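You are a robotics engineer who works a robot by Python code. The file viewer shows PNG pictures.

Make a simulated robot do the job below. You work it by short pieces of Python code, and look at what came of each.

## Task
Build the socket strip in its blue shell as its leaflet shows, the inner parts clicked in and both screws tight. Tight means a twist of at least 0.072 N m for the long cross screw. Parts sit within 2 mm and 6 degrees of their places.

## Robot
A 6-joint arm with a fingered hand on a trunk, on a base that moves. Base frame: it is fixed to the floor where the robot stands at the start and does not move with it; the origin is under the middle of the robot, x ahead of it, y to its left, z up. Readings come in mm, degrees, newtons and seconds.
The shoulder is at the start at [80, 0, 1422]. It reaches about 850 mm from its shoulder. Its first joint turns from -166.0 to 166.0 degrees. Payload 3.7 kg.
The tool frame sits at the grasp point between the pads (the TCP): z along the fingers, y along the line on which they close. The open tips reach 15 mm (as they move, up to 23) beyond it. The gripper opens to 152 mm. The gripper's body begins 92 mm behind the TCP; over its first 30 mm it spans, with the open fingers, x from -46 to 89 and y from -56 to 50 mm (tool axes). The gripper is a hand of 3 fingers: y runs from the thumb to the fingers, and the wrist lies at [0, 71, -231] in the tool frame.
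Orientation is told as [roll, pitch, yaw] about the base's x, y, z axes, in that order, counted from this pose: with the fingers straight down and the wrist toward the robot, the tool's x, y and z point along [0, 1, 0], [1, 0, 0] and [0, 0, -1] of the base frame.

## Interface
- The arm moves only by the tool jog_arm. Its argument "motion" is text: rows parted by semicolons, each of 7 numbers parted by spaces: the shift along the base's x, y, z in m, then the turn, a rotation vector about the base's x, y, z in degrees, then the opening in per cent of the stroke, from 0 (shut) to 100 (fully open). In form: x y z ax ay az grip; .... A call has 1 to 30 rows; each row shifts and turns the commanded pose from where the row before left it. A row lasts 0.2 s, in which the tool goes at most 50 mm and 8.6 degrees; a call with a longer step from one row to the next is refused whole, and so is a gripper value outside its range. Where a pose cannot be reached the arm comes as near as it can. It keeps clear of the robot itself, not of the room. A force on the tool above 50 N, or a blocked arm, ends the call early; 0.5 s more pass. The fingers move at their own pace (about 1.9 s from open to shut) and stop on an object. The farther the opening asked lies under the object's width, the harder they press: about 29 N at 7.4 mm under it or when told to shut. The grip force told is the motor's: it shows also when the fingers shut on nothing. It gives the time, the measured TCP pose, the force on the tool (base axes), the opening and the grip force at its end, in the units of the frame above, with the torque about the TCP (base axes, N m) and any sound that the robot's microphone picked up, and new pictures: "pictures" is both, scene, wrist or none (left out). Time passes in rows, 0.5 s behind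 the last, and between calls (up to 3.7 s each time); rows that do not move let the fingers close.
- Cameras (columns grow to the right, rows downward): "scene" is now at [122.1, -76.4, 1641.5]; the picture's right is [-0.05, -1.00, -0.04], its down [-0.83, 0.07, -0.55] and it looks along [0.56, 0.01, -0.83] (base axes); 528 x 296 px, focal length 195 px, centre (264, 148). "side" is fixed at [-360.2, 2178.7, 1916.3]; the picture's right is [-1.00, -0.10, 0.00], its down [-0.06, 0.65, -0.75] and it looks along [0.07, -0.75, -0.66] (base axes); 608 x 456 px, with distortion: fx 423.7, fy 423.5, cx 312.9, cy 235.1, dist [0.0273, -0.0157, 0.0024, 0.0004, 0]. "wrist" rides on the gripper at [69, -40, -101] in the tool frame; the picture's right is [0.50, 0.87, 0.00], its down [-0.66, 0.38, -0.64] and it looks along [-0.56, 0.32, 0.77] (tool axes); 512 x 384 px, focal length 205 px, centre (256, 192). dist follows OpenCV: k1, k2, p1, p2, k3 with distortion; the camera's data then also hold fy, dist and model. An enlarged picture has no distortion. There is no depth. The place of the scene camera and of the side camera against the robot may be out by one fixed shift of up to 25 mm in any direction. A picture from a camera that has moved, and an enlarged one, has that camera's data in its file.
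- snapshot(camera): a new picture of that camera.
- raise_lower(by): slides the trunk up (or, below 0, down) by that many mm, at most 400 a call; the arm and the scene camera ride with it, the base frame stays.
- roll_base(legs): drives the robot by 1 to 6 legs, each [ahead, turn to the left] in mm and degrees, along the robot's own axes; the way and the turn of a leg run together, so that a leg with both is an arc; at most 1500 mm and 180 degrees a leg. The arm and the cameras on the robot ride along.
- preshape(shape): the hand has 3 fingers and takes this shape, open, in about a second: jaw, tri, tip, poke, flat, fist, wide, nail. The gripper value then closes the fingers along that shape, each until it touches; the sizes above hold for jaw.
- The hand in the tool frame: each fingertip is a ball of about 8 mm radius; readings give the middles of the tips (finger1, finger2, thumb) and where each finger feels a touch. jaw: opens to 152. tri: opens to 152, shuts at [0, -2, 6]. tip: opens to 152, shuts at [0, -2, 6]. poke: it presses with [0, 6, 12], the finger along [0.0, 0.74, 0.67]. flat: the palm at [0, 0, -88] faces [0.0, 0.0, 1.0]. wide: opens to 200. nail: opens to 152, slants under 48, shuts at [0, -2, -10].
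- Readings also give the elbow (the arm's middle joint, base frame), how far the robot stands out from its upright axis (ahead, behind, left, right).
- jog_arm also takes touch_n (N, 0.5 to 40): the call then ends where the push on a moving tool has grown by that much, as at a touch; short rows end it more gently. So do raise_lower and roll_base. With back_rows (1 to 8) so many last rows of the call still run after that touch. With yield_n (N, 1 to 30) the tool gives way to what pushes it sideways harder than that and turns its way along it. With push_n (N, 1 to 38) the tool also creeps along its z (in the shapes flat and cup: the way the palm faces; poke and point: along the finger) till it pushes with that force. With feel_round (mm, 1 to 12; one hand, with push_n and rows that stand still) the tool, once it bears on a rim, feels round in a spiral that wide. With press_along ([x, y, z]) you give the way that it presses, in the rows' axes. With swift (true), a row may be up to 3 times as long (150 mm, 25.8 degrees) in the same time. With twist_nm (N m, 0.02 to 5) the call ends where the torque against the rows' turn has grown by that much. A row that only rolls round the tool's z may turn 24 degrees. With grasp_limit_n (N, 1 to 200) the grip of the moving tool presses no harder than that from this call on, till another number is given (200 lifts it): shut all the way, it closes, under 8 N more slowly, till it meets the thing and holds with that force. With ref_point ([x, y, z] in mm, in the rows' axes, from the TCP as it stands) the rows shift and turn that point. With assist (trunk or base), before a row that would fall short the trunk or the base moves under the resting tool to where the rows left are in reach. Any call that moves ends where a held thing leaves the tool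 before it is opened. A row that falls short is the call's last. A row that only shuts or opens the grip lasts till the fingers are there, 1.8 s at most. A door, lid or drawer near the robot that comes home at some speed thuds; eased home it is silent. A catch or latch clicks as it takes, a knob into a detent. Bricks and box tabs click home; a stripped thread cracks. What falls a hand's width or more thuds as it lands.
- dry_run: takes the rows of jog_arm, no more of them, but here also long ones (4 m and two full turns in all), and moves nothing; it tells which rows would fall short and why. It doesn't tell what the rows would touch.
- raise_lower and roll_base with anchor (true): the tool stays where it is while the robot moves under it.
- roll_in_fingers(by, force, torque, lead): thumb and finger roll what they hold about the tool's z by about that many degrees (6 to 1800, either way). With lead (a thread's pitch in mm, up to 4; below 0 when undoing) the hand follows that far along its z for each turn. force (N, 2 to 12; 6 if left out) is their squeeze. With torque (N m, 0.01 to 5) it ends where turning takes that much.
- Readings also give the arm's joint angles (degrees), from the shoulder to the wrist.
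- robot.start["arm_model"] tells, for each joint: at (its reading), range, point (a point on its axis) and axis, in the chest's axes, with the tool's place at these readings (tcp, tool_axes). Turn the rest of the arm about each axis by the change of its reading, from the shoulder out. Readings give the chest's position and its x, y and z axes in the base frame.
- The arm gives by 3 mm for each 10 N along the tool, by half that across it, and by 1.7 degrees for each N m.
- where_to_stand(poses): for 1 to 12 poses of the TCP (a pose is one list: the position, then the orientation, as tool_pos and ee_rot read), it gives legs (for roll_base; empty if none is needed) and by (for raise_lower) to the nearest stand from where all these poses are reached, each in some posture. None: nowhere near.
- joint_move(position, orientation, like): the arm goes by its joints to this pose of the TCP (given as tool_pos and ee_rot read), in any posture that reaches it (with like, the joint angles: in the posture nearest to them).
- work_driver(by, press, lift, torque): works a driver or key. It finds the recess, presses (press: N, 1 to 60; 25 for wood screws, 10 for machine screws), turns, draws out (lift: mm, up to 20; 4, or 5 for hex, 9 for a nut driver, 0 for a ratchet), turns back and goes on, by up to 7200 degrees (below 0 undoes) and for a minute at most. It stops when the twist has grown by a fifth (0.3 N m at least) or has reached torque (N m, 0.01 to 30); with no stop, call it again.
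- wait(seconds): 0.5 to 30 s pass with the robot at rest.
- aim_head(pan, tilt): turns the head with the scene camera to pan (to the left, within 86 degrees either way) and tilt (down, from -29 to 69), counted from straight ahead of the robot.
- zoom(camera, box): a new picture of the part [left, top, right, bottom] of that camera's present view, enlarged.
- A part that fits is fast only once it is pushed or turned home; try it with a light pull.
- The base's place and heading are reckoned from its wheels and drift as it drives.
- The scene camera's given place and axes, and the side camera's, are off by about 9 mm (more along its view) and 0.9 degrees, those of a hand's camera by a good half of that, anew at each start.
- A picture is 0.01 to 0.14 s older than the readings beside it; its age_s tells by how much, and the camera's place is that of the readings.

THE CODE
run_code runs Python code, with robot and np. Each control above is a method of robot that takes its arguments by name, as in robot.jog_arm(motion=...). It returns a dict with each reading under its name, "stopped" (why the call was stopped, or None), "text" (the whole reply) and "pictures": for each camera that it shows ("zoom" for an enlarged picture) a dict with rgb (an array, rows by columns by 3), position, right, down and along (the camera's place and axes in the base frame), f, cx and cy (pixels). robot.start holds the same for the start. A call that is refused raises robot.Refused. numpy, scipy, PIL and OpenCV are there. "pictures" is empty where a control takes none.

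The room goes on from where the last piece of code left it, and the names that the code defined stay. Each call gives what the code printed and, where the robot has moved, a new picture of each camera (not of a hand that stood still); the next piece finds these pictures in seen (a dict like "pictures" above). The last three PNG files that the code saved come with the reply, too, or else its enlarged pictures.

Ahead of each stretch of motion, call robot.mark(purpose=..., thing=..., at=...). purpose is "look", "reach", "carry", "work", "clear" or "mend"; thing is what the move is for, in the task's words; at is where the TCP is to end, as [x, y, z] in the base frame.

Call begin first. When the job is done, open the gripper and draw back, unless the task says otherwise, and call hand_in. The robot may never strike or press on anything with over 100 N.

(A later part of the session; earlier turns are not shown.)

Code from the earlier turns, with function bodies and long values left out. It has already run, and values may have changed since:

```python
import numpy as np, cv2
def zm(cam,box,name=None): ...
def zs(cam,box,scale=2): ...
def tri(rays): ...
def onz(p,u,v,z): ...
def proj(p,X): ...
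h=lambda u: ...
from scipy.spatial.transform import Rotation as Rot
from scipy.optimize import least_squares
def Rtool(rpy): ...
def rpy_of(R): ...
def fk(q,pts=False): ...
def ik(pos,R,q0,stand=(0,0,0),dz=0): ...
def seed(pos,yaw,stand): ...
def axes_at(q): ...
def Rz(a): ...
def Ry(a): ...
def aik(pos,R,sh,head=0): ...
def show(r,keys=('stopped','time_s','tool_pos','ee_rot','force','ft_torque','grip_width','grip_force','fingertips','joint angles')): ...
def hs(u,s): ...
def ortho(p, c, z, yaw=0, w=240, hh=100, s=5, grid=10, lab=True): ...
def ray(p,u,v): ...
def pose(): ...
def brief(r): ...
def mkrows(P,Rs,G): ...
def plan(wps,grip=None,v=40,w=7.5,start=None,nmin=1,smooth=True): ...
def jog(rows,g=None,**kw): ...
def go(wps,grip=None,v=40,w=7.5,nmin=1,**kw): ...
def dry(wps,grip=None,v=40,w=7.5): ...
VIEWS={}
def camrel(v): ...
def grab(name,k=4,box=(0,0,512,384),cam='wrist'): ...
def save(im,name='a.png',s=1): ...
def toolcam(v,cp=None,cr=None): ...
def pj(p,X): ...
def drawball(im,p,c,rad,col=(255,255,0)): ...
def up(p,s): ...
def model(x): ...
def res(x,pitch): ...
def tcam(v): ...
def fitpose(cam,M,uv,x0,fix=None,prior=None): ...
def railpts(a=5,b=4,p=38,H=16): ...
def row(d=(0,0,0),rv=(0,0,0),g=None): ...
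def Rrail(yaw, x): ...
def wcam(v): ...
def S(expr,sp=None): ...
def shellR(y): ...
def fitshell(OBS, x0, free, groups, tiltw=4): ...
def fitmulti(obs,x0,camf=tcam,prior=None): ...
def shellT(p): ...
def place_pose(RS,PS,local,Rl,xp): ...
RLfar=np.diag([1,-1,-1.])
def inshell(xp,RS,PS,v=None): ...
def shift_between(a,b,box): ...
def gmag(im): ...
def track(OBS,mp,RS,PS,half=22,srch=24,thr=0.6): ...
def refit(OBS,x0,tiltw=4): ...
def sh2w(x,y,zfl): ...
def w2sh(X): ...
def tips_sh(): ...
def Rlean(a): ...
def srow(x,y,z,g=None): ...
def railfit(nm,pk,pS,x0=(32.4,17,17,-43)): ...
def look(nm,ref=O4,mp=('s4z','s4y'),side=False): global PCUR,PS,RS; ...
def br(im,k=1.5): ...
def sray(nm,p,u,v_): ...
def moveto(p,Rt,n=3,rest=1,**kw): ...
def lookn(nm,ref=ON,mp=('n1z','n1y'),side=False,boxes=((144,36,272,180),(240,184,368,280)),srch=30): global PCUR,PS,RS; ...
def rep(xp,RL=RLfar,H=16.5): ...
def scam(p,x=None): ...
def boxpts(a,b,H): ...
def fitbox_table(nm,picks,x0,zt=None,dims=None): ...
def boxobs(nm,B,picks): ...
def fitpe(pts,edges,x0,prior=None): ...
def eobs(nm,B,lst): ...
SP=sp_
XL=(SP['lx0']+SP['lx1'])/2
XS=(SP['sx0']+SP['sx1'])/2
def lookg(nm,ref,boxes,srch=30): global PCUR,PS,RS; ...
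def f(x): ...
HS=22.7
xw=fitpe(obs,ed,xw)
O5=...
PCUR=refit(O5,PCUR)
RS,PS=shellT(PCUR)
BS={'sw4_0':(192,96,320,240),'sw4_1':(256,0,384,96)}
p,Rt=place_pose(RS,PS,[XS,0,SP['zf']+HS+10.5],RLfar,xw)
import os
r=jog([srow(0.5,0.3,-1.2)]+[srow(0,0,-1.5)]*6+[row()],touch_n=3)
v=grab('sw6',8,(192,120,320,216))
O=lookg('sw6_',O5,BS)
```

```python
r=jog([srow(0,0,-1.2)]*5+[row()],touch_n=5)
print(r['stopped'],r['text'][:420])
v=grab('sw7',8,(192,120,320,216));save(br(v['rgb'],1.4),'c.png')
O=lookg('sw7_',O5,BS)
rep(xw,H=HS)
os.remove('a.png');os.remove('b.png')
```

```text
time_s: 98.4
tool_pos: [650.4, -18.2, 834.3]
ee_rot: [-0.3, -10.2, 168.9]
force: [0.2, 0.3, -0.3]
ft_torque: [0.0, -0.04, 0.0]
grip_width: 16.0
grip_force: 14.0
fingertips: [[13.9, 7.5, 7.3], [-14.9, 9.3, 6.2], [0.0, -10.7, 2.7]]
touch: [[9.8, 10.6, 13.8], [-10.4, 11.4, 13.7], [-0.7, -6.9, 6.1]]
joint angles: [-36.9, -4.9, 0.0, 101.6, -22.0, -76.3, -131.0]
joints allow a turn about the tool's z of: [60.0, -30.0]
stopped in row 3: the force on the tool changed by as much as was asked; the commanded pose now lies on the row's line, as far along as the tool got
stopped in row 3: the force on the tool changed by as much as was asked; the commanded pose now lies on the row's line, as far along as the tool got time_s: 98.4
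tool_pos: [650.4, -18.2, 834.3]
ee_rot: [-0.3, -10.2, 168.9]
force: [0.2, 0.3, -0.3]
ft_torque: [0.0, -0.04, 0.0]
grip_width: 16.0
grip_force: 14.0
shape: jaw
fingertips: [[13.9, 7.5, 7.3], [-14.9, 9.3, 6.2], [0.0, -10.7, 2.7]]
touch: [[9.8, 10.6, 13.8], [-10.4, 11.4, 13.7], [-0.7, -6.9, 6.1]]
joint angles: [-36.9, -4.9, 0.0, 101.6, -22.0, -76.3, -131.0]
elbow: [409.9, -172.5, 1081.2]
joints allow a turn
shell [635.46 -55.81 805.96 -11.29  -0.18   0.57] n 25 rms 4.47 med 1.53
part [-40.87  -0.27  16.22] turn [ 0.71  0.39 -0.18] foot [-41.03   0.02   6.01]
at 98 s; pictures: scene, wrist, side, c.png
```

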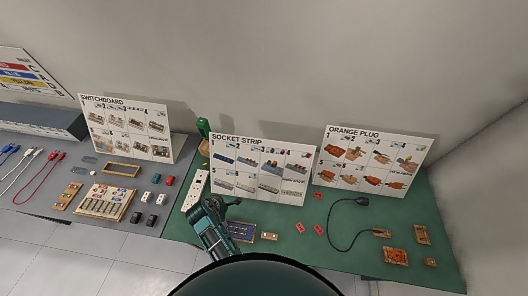

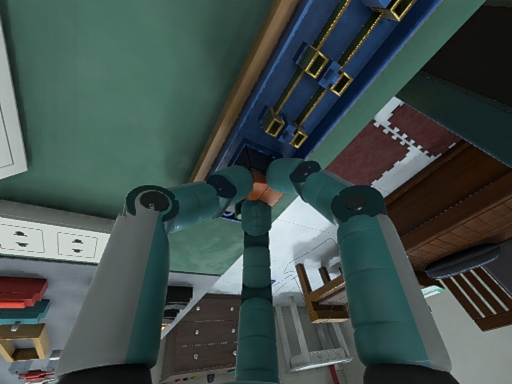

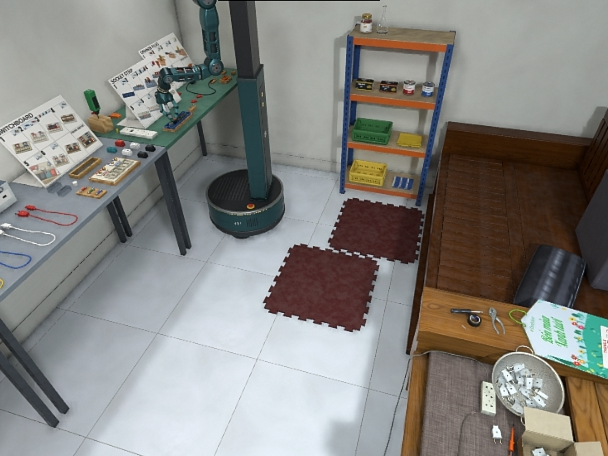

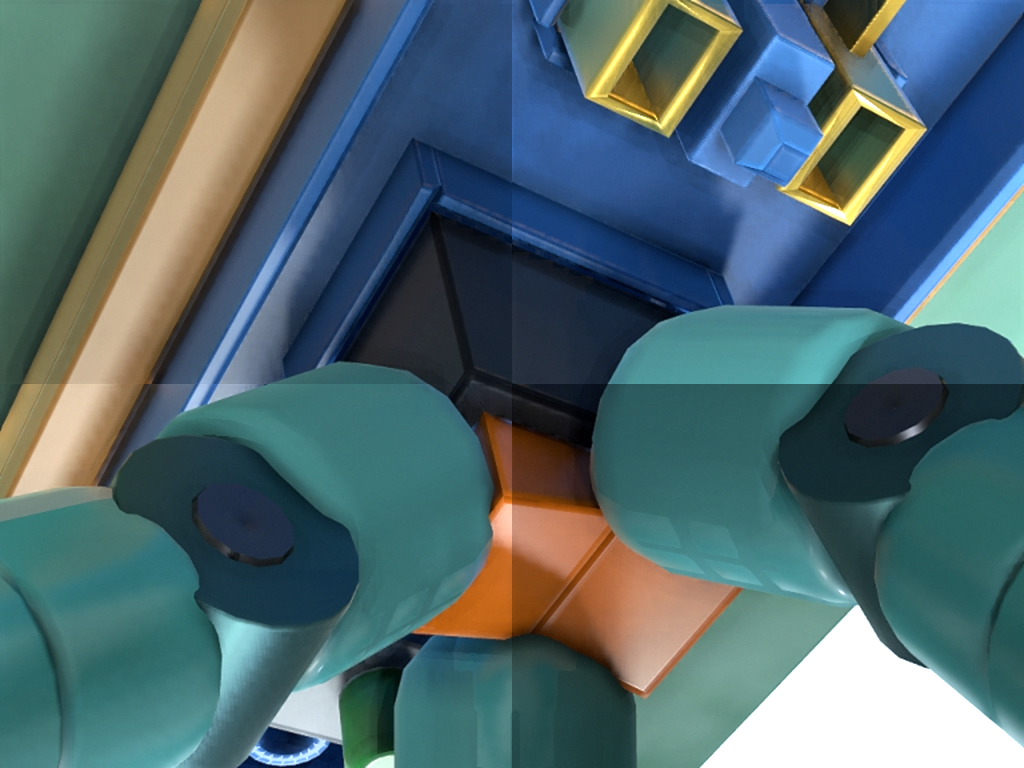

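```python
v=VIEWS['sw7'];im=br(v['rgb'],2.2)
c=im[110:400,270:760];c=cv2.resize(c,None,fx=2.4,fy=2.4,interpolation=cv2.INTER_CUBIC)
save(c,'a.png')
v4=VIEWS['sw4'];im=br(v4['rgb'],1.8)
c=im[30:370,280:760];c=cv2.resize(c,None,fx=2.4,fy=2.4,interpolation=cv2.INTER_CUBIC)
save(c,'b.png')
z=robot.zoom(camera='side',box=[164,104,196,128])['pictures']['zoom'];save(br(z['rgb'],1.3),'c.png',1.5)
```

```text
at 98 s; pictures: a.png, b.png, c.png
```

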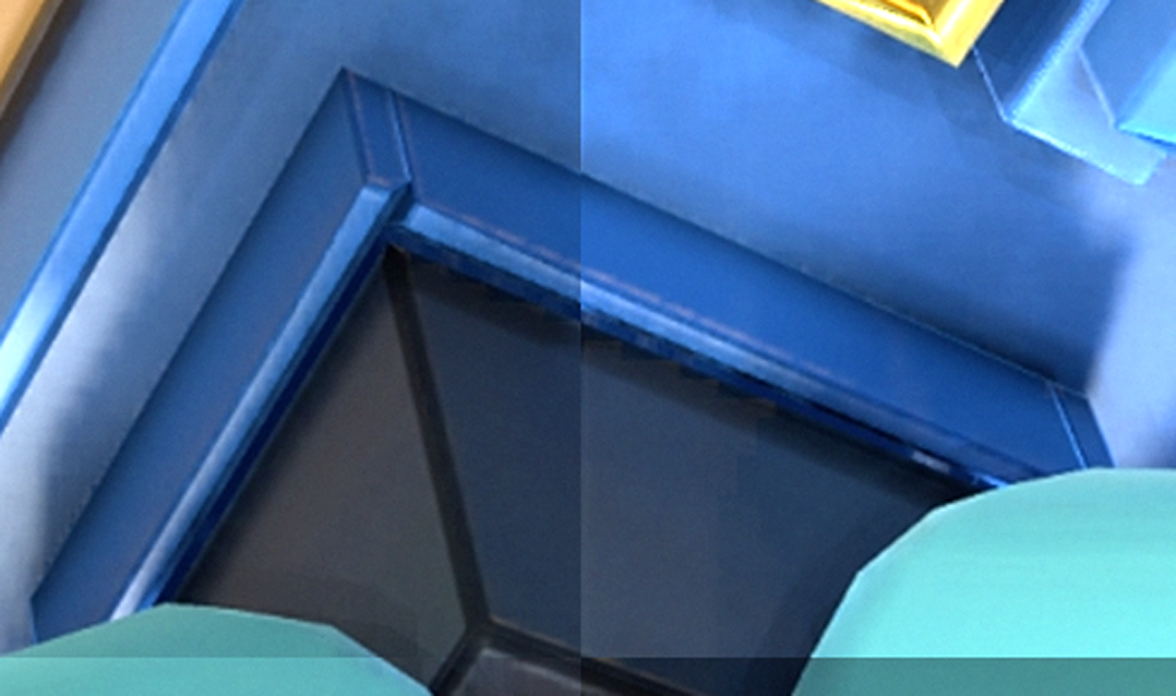

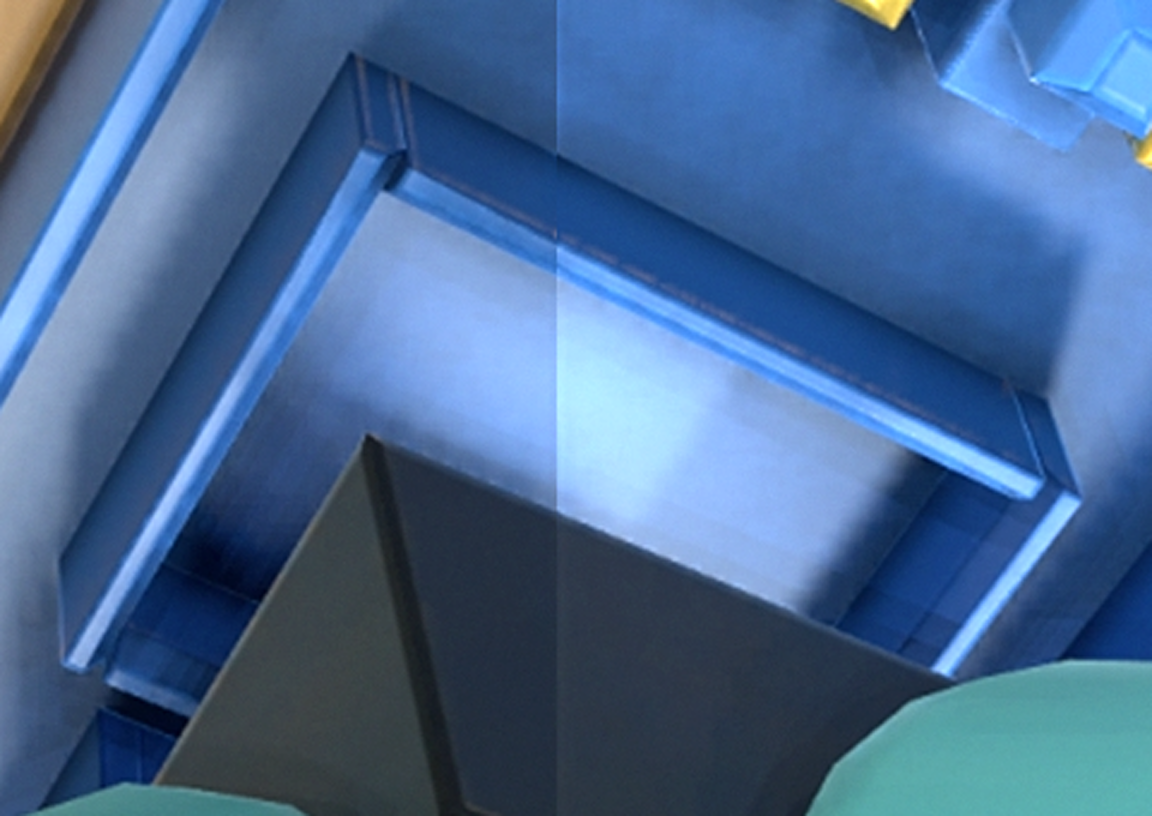

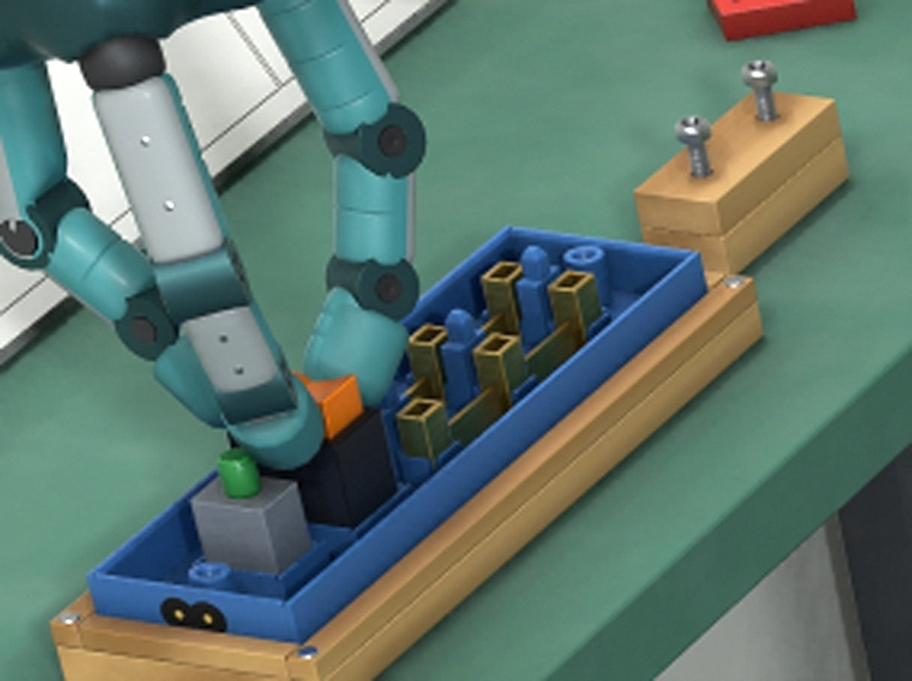

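```python
z=robot.zoom(camera='side',box=[170,116,182,125])['pictures']['zoom'];save(br(z['rgb'],1.9),'c.png',1.8)
print(z['f'])
# pocket geometry from view sw4 (shell pose as fitted there)
P4=refit(O5,PCUR);R4,T4=shellT(P4)
def onsh(v,u,w,h,R_=R4,T_=T4):
    c=wcam(v);d=c['along']+(u-c['cx'])/c['f']*c['right']+(w-c['cy'])/c['f']*c['down']
    o=R_.T@(c['position']-T_);d=R_.T@d;t=(h+SP['zf']-o[2])/d[2];return (o+t*d)[:2]
cv=lambda x,y,o=(280,30):(o[0]+(x+0.5)/2.4-0.5,o[1]+(y+0.5)/2.4-0.5)
for nm,pt in {'inner corner':(386,189),'+X inner end':(1020,499),'+Y inner':(160,563),'+Y inner end':(85,672),'outer top ++':(362,148),'outer top -Y':(1082,497),'-Y top inner':(935,668),'-Y top outer':(950,673),'-Y floor':(948,472),'-Y floor2':(840,628),'-X floor':(165,565),'-X top out':(105,685),'-X top in':(112,668)}.items():
    print(nm,[onsh(VIEWS['sw4'],*cv(*pt),h).round(2) for h in (0,6.5,7.5)])
O7=[o for o in track(O5,{'sw4_0':'sw7_0','sw4_1':'sw7_1'},*shellT(PCUR))]
P7=refit(O7,PCUR);R7,T7=shellT(P7)
for nm,pt in {'foot corner':(390,246),'+X edge':(975,492),'+Y edge':(185,600),'lip in corner':(385,225),'lip +X in':(1000,485),'lip +Y in':(152,607)}.items():
    print(nm,[onsh(VIEWS['sw7'],*cv(*pt,o=(270,110)),h,R7,T7).round(2) for h in (6,6.5,7,7.5)])
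```

```text
6570.6
shell [634.76 -55.74 804.95 -11.41   0.08  -0.01] n 29 rms 1.73 med 0.87
inner corner [array([-31.98,  13.46]), array([-29.15,  15.54]), array([-28.72,  15.86])]
+X inner end [array([-32.06, -18.93]), array([-29.23, -15.44]), array([-28.79, -14.9 ])]
+Y inner [array([-52.32,  13.61]), array([-48.6 ,  15.68]), array([-48.02,  16.  ])]
+Y inner end [array([-58.98,  14.02]), array([-54.96,  16.08]), array([-54.35,  16.39])]
outer top ++ [array([-30.84,  15.21]), array([-28.06,  17.21]), array([-27.63,  17.52])]
outer top -Y [array([-30.69, -21.39]), array([-27.92, -17.79]), array([-27.49, -17.23])]
-Y top inner [array([-41.32, -20.66]), array([-38.08, -17.08]), array([-37.58, -16.53])]
-Y top outer [array([-41.23, -21.44]), array([-37.99, -17.84]), array([-37.5 , -17.28])]
-Y floor [array([-32.4 , -15.22]), array([-29.55, -11.89]), array([-29.11, -11.38])]
-Y floor2 [array([-41.48, -15.46]), array([-38.23, -12.12]), array([-37.73, -11.6 ])]
-X floor [array([-52.31,  13.37]), array([-48.59,  15.45]), array([-48.02,  15.77])]
-X top out [array([-59.21,  12.92]), array([-55.19,  15.02]), array([-54.57,  15.34])]
-X top in [array([-58.24,  13.04]), array([-54.26,  15.14]), array([-53.65,  15.46])]
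shell [635.49 -55.83 806.01 -11.38   0.01   0.67] n 25 rms 2.94 med 1.3
foot corner [array([-30.23,  14.92]), array([-29.98,  15.13]), array([-29.72,  15.33]), array([-29.47,  15.53])]
+X edge [array([-30.11, -11.37]), array([-29.85, -11.06]), array([-29.6 , -10.76]), array([-29.34, -10.45])]
+Y edge [array([-47.7 ,  14.52]), array([-47.38,  14.72]), array([-47.05,  14.93]), array([-46.72,  15.13])]
lip in corner [array([-29.54,  15.51]), array([-29.29,  15.71]), array([-29.03,  15.91]), array([-28.78,  16.11])]
lip +X in [array([-29.4, -12.1]), array([-29.15, -11.79]), array([-28.9 , -11.48]), array([-28.64, -11.17])]
lip +Y in [array([-48.54,  15.54]), array([-48.21,  15.74]), array([-47.88,  15.93]), array([-47.55,  16.13])]
at 98 s; pictures: c.png
```

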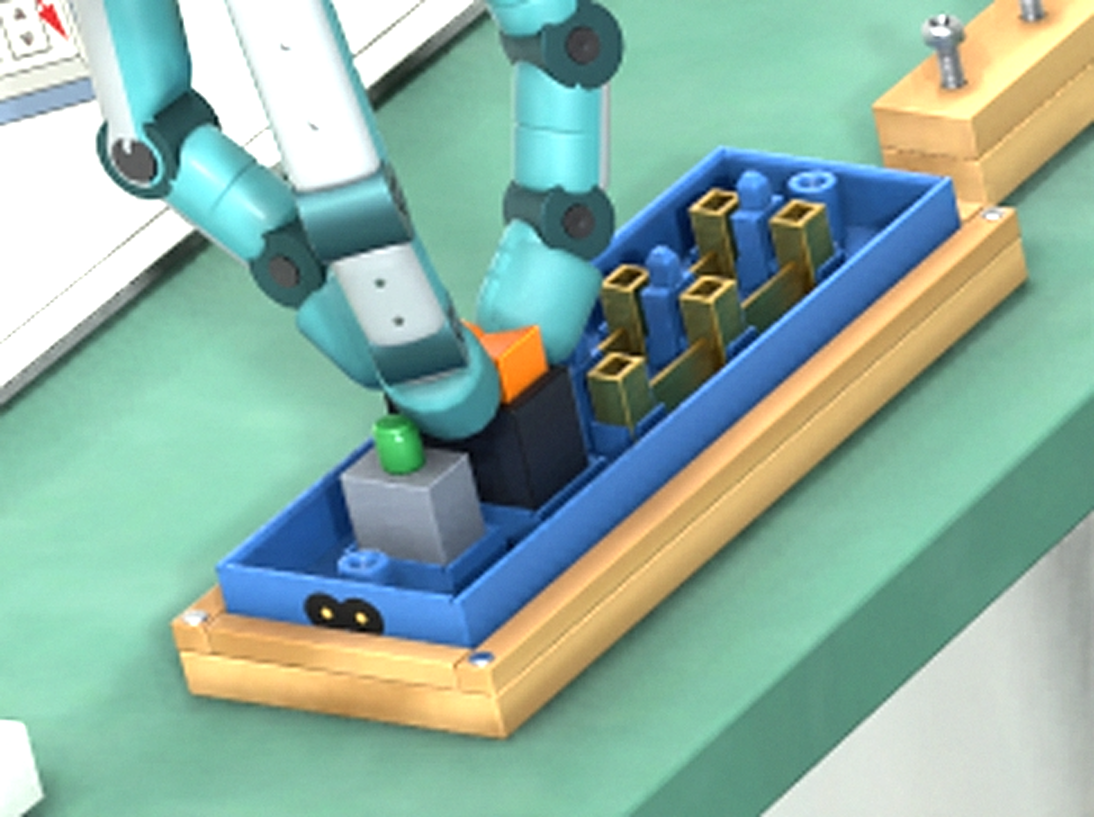

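```python
zs_=z
def sidefit(z,picks,s=1.0):
    def cam(x):
        c=dict(z);Rr=Rot.from_rotvec(x[:3],degrees=True).as_matrix()
        for k in('right','down','along'): c[k]=Rr@np.array(z[k])
        c['position']=np.array(z['position'])+x[3:6];return c
    def f(x):
        c=cam(x);return np.r_[np.concatenate([pj(c,RS@S(e)+PS)-((np.array(uv)+0.5)/s-0.5) for e,uv in picks]),x[:3]/1.0*0.5,x[3:6]/15*0.5]
    q=least_squares(f,np.zeros(6));print(q.x,q.fun[:-6].round(1));return cam(q.x)
cs=sidefit(z,[('-L,W,0',(217,568)),('-L,-W,0',(459,599)),('L,W,0',(723,147)),('L,-W,0',(951,178)),('x2-43,-13.5,zf+16.5',(622,381)),('x2-43,-5.5,zf+16.5',(586,375)),('x2-33,-13.5,zf+16.5',(648,358)),('x2+43,-13.5,zf+16.5',(827,205))],1.8)
im=cv2.resize(br(z['rgb'],1.9),None,fx=4,fy=4,interpolation=cv2.INTER_CUBIC)
def dot(X,col):
    u=(pj(cs,sh2w(*X))+0.5)*4-0.5;cv2.circle(im,(int(round(u[0])),int(round(u[1]))),4,col,1)
for sx in(-1,1):
    for sy in(-1,1):
        dot((XL+8*sx,10*sy,22.8),(255,0,0));dot((XS+11*sx,15*sy,28.7),(255,255,0));dot((XS+11*sx,15*sy,6),(255,255,0));dot((XS+13.57*sx,17.38*sy,7.5),(0,255,0))
save(im[700:1400,650:1500],'c.png',1.3)
```

```text
[-0.24  0.   -0.42 -2.96 13.44  1.93] [ 0.2 -0.4 -0.1  1.  -0.3  0.6  0.7 -0.2 -0.2 -1.1  0.9 -0.3 -1.1  0.2 -0.2  0.1]
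at 98 s; pictures: c.png
```

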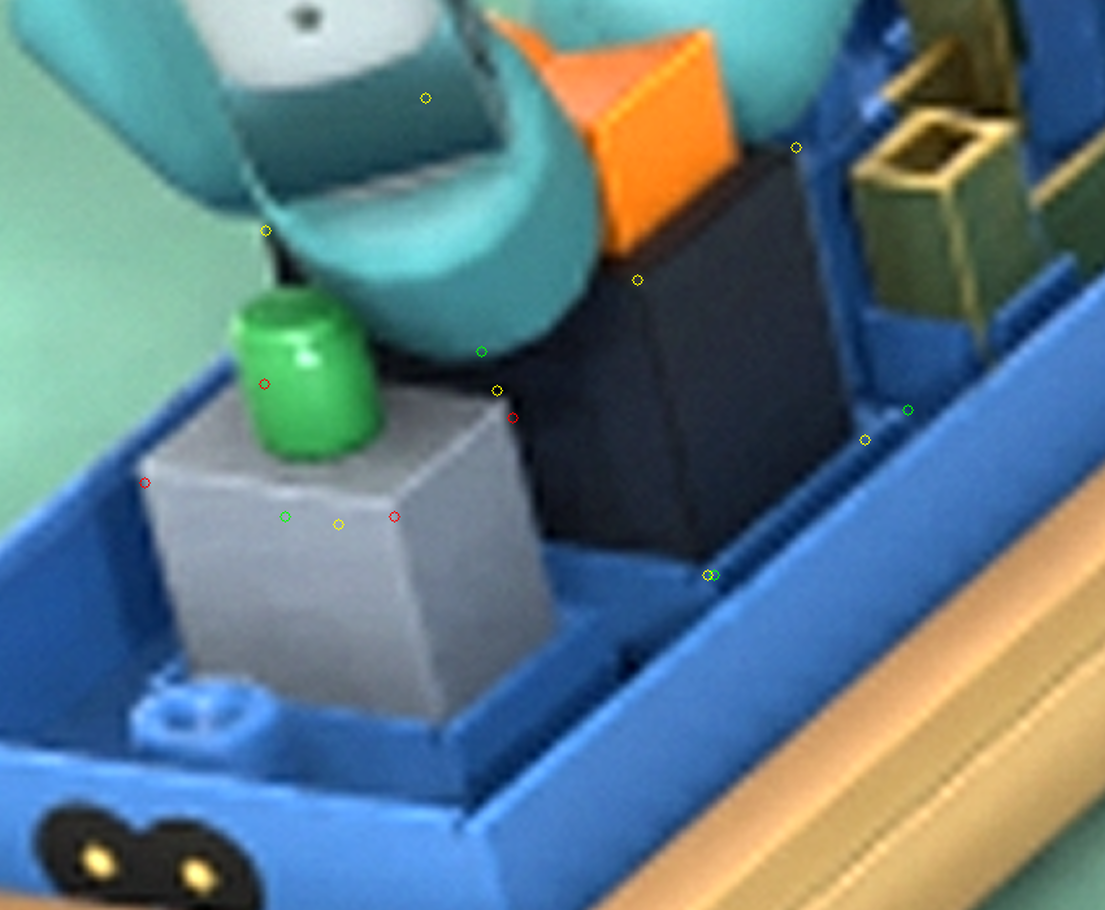

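```python
for k in ['l3','l4','l5_0','l6_0']: print(k,VIEWS[k]['tp'],rpy_of(VIEWS[k]['tR']),VIEWS[k]['rgb'].shape)
a=np.concatenate([br(VIEWS[k]['rgb'],1.6)[250:900,300:1000] for k in ['l4','l5_0','l6_0']],1)
save(a,'a.png')
for k in ['s1','s1z','s1y','s2z','s2y','w3','w4']: print(k,VIEWS[k]['rgb'].shape,VIEWS[k]['tp'],rpy_of(VIEWS[k]['tR']),VIEWS[k]['f'])
```

```text
l3 [631.5 123.1 808. ] [  -0.4   -0.1 -155.5] (1152, 1024, 3)
l4 [653.4  11.8 833.4] [  0.9  -3.7 168.4] (1152, 1024, 3)
l5_0 [653.2  11.7 826.1] [  1.2  -3.6 168.4] (1152, 1024, 3)
l6_0 [653.4  11.4 820.4] [  1.2  -3.6 168.4] (1152, 1024, 3)
s1 (1152, 1024, 3) [ 645.1 -100.6  873.3] [  0.2  -9.3 167. ] 819.8
s1z (1152, 1024, 3) [ 645.1 -100.6  873.3] [  0.2  -9.3 167. ] 1639.6
s1y (384, 512, 3) [ 645.1 -100.6  873.3] [  0.2  -9.3 167. ] 1639.6
s2z (1152, 1024, 3) [641.4 -89.4 823. ] [ -0.1  -9.9 168.6] 1639.6
s2y (768, 1024, 3) [641.4 -89.4 823. ] [ -0.1  -9.9 168.6] 1639.6
w3 (1152, 1024, 3) [ 633.7 -539.1  804.8] [-0.3 -0.1 25.2] 1639.6
w4 (1152, 1024, 3) [ 633.9 -538.2  802.5] [-0.2 -0.1 25.2] 1639.6
at 98 s; pictures: none, as the robot has not moved
```

```python
for k,n in zip(['l4','l5_0','l6_0'],'abc'): save(br(VIEWS[k]['rgb'],1.7)[150:950,150:1024],n+'.png')
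print(VIEWS['s1']['rgb'].shape)
```

```text
(1152, 1024, 3)
at 98 s; pictures: a.png, b.png, c.png
```

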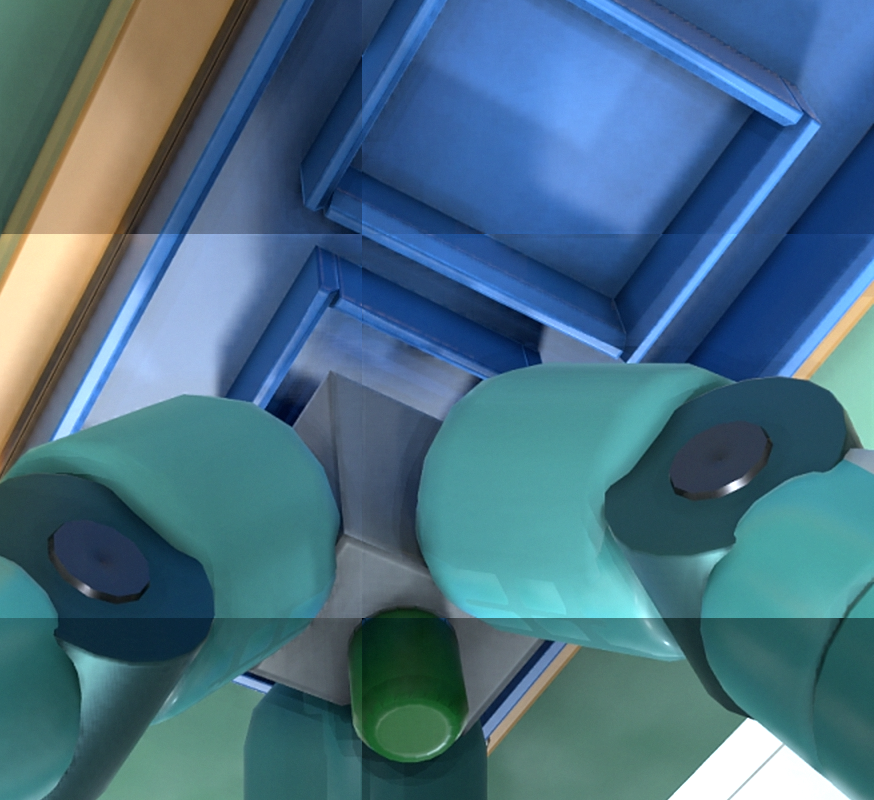

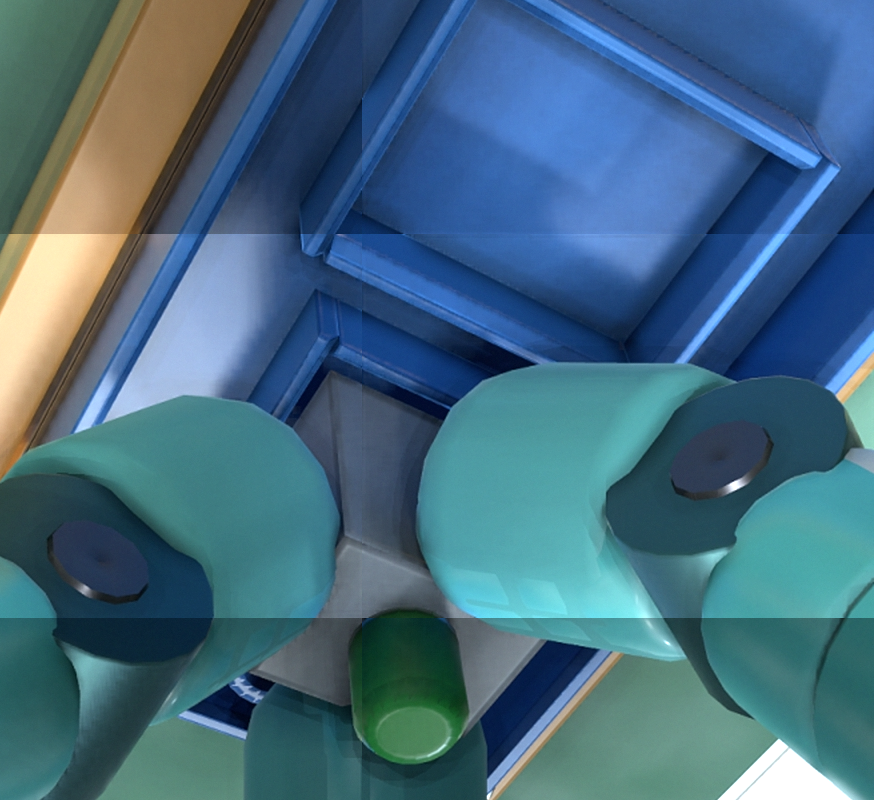

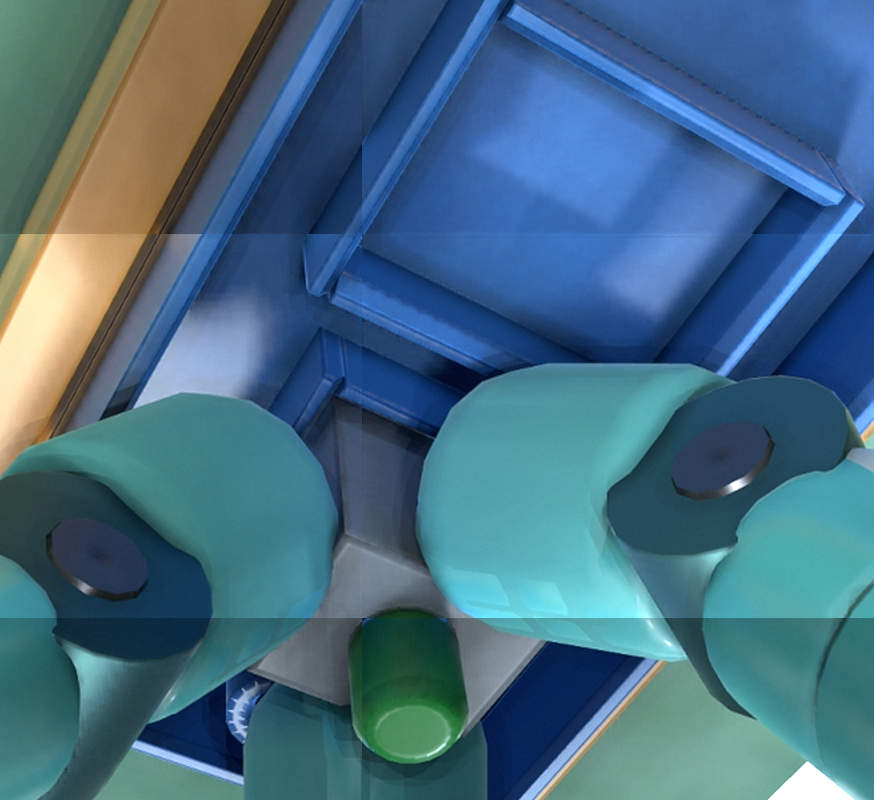

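```python
r=jog([srow(0,0,-1.2)]*9+[row()],touch_n=12)
print(r['stopped'],r['text'][:620])
v=grab('sw8',8,(192,120,320,216));save(br(v['rgb'],1.6),'c.png')
O=lookg('sw8_',O5,BS)
rep(xw,H=HS)
os.remove('a.png');os.remove('b.png')
z=robot.zoom(camera='side',box=[170,116,182,125])['pictures']['zoom'];save(br(z['rgb'],1.9),'b.png',1.8)
```

```text
time_s: 100.9
tool_pos: [650.0, -19.4, 828.6]
ee_rot: [-0.3, -10.3, 168.9]
force: [-1.2, -0.4, 1.0]
ft_torque: [0.02, 0.08, 0.02]
grip_width: 16.1
grip_force: 14.1
fingertips: [[13.9, 7.5, 7.3], [-14.9, 9.3, 6.2], [0.8, -9.2, 3.2]]
touch: [[10.6, 11.1, 14.1], [-11.4, 10.4, 14.0], [0.0, -6.1, 4.6]]
joint angles: [-36.6, -4.7, 0.0, 100.2, -21.9, -75.2, -130.8]
joints allow a turn about the tool's z of: [70.0, -30.0]
heard: snap
stopped in row 10: the force on the tool changed by as much as was asked; the commanded pose now lies on the row's line, as far along as the tool got
stopped in row 10: the force on the tool changed by as much as was asked; the commanded pose now lies on the row's line, as far along as the tool got time_s: 100.9
tool_pos: [650.0, -19.4, 828.6]
ee_rot: [-0.3, -10.3, 168.9]
force: [-1.2, -0.4, 1.0]
ft_torque: [0.02, 0.08, 0.02]
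grip_width: 16.1
grip_force: 14.1
shape: jaw
fingertips: [[13.9, 7.5, 7.3], [-14.9, 9.3, 6.2], [0.8, -9.2, 3.2]]
touch: [[10.6, 11.1, 14.1], [-11.4, 10.4, 14.0], [0.0, -6.1, 4.6]]
joint angles: [-36.6, -4.7, 0.0, 100.2, -21.9, -75.2, -130.8]
elbow: [409.6, -171.9, 1079.2]
joints allow a turn about the tool's z of: [70.0, -30.0]
trunk travel left (down, up): [-782.0, 58.0]
robot x, y, heading: [325.8, -174.2, -0.1]
stands out: [397.0, 268.0, 304.0, 304.0]
chest position: [323.8, -174.2,
shell [634.49 -57.02 805.68 -11.43   0.03   0.02] n 22 rms 2.59 med 1.01
part [-41.08   0.31  10.6 ] turn [ 0.11  0.07 -0.03] foot [-41.11   0.35   0.38]
at 101 s; pictures: scene, wrist, side, c.png, b.png
```

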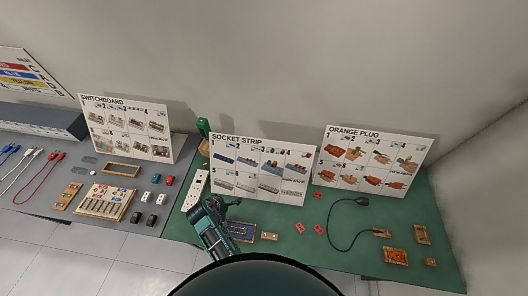

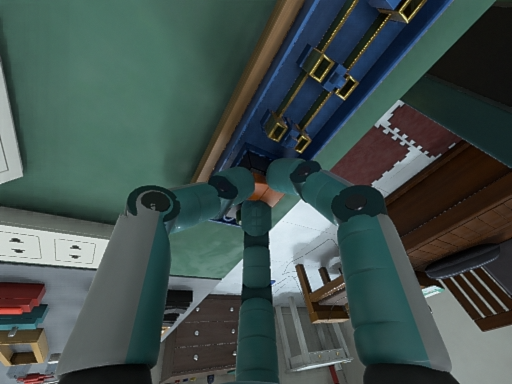

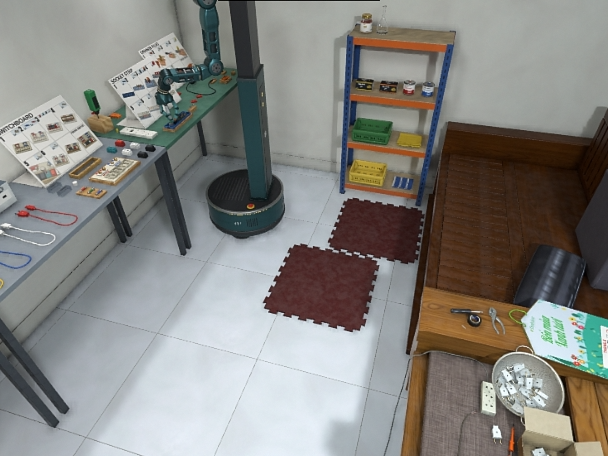

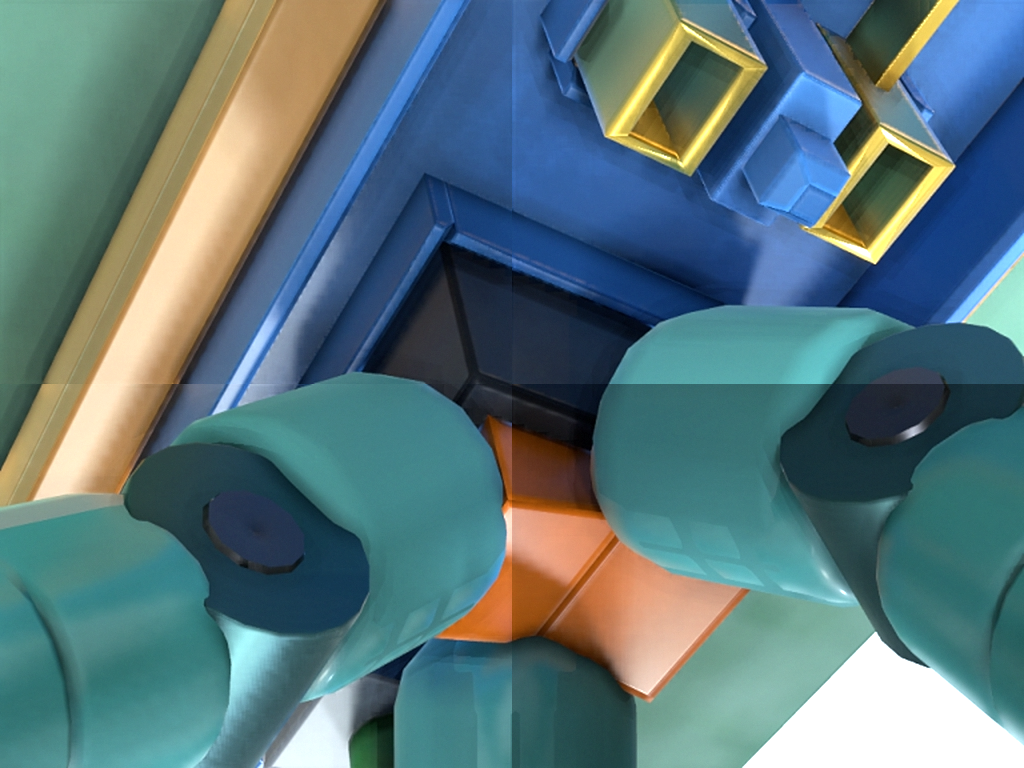

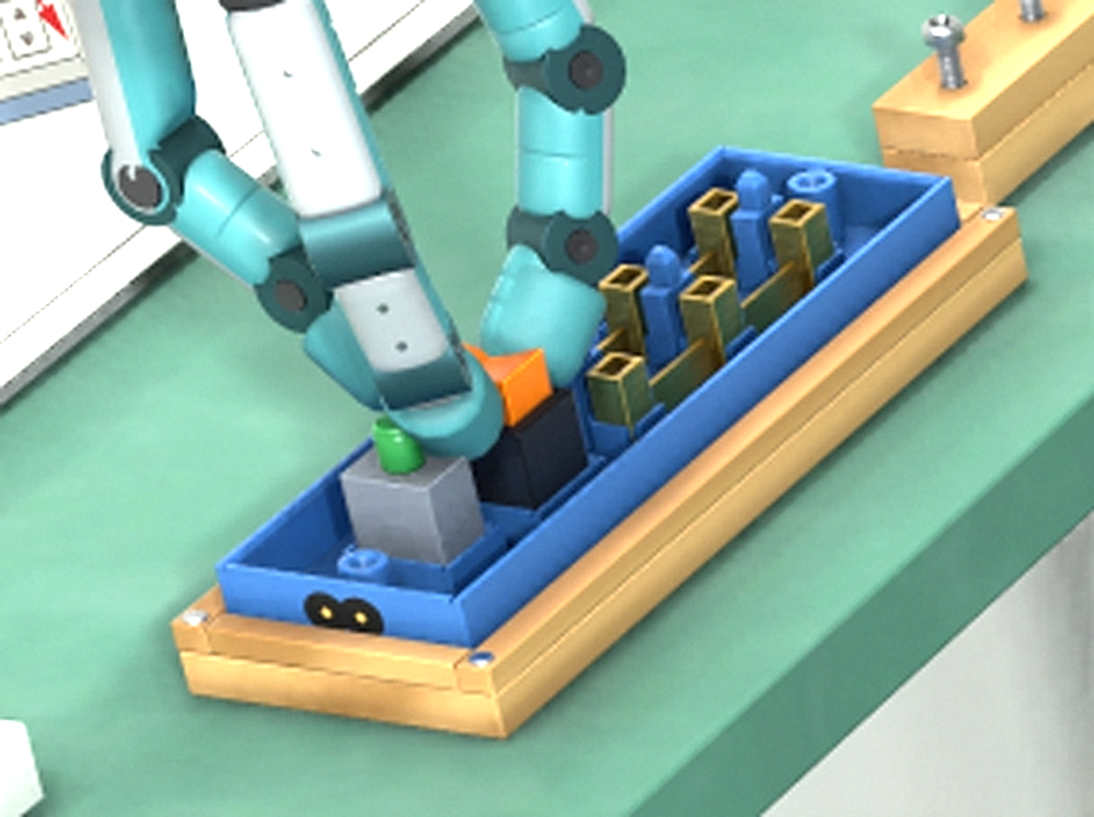

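```python
cs=sidefit(z,[('-L,W,0',(217,568)),('-L,-W,0',(459,599)),('L,W,0',(723,147)),('L,-W,0',(951,178)),('x2-43,-13.5,zf+16.5',(622,381)),('x2-43,-5.5,zf+16.5',(586,375)),('x2-33,-13.5,zf+16.5',(648,358)),('x2+43,-13.5,zf+16.5',(827,205))],1.8)
im=cv2.resize(br(z['rgb'],2.1),None,fx=4,fy=4,interpolation=cv2.INTER_CUBIC)
for sx in(-1,1):
    for sy in(-1,1):
        dot((XL+8*sx,10*sy,22.8),(255,0,0));dot((XS+11*sx,15*sy,22.7),(255,255,0));dot((XS+8*sx,12*sy,32.7),(0,255,255))
save(im[700:1400,650:1500],'c.png',1.3)
T=tips_sh();print(T)
tp,tR=pose()
d=RS.T@tR@np.array([-0.61,0.35,-0.71]);print(d)
for dr in(0,2,4):
    t2=T[1]+RS.T@tR@np.array([-0.866,0.5,0])*dr
    a=np.linspace(0,2*np.pi,36);B=np.c_[XL+3.3*np.cos(a),3.3*np.sin(a),np.full(36,33)]
    w=B-t2;s=np.clip(w@d,0,25);print(dr,np.linalg.norm(w-s[:,None]*d,axis=1).min())
```

```text
[-0.03 -0.51 -0.57 -7.72 10.43  0.76] [ 0.2 -0.4 -0.1  1.  -0.4  0.6  0.7 -0.2 -0.2 -1.1  0.9 -0.3 -1.1  0.2 -0.2  0.1]
[[-26.04  -0.88  29.48]
 [-54.83  -2.59  31.02]
 [-39.22  16.22  30.6 ]]
[-0.61 -0.22  0.76]
0 9.890462052850602
2 9.019927571175463
4 8.271039887590439
at 101 s; pictures: c.png
```

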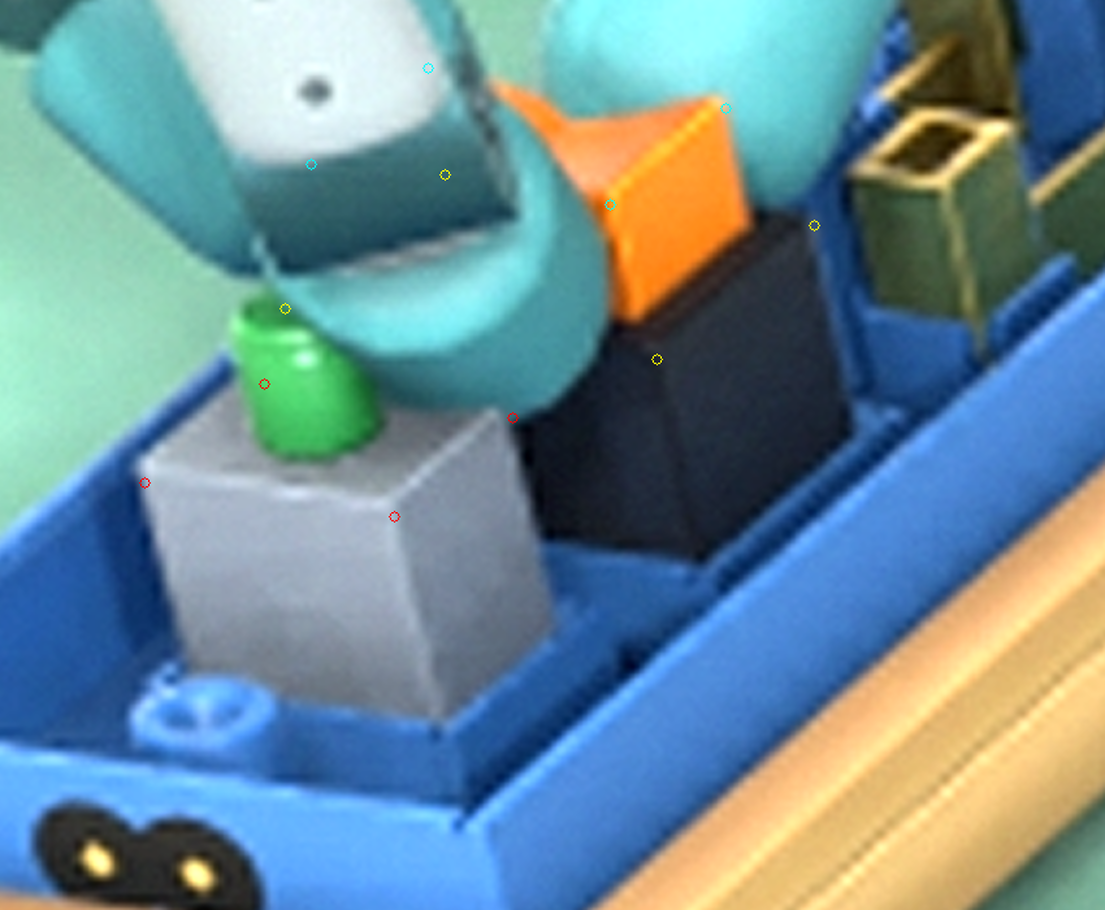

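```python
r=jog([srow(0,0,-1.5)]*6+[row()],touch_n=19)
print(r['stopped'],r['text'][:620])
v=grab('sw9',8,(192,120,320,216));save(br(v['rgb'],1.6),'b.png')
z=robot.zoom(camera='side',box=[170,116,182,125])['pictures']['zoom']
im=cv2.resize(br(z['rgb'],2.1),None,fx=4,fy=4,interpolation=cv2.INTER_CUBIC)
for sx in(-1,1):
    for sy in(-1,1):
        dot((XL+8*sx,10*sy,22.8),(255,0,0));dot((XS+11*sx,15*sy,22.7),(255,255,0));dot((XS+8*sx,12*sy,32.7),(0,255,255))
save(im[700:1400,650:1500],'c.png',1.3)
```

```text
time_s: 102.9
tool_pos: [652.7, -17.5, 827.5]
ee_rot: [-0.3, -10.3, 168.9]
force: [-0.9, -1.0, 2.3]
ft_torque: [-0.04, 0.05, 0.04]
grip_width: 16.7
grip_force: 14.4
fingertips: [[13.9, 7.5, 7.3], [-14.9, 9.3, 6.2], [-0.2, -9.9, 2.2]]
touch: [[9.9, 10.9, 13.9], [-12.8, 10.8, 12.7], [-0.5, -6.0, 5.2]]
joint angles: [-36.6, -4.5, 0.0, 99.7, -21.9, -75.0, -130.8]
joints allow a turn about the tool's z of: [70.0, -30.0]
stopped in row 7: the force on the tool changed by as much as was asked; the commanded pose now lies on the row's line, as far along as the tool got
stopped in row 7: the force on the tool changed by as much as was asked; the commanded pose now lies on the row's line, as far along as the tool got time_s: 102.9
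tool_pos: [652.7, -17.5, 827.5]
ee_rot: [-0.3, -10.3, 168.9]
force: [-0.9, -1.0, 2.3]
ft_torque: [-0.04, 0.05, 0.04]
grip_width: 16.7
grip_force: 14.4
shape: jaw
fingertips: [[13.9, 7.5, 7.3], [-14.9, 9.3, 6.2], [-0.2, -9.9, 2.2]]
touch: [[9.9, 10.9, 13.9], [-12.8, 10.8, 12.7], [-0.5, -6.0, 5.2]]
joint angles: [-36.6, -4.5, 0.0, 99.7, -21.9, -75.0, -130.8]
elbow: [411.4, -170.4, 1079.5]
joints allow a turn about the tool's z of: [70.0, -30.0]
trunk travel left (down, up): [-782.0, 58.0]
robot x, y, heading: [325.8, -174.2, -0.1]
stands out: [398.0, 268.0, 304.0, 304.0]
chest position: [323.5, -175.6
at 103 s; pictures: scene, wrist, side, b.png, c.png
```

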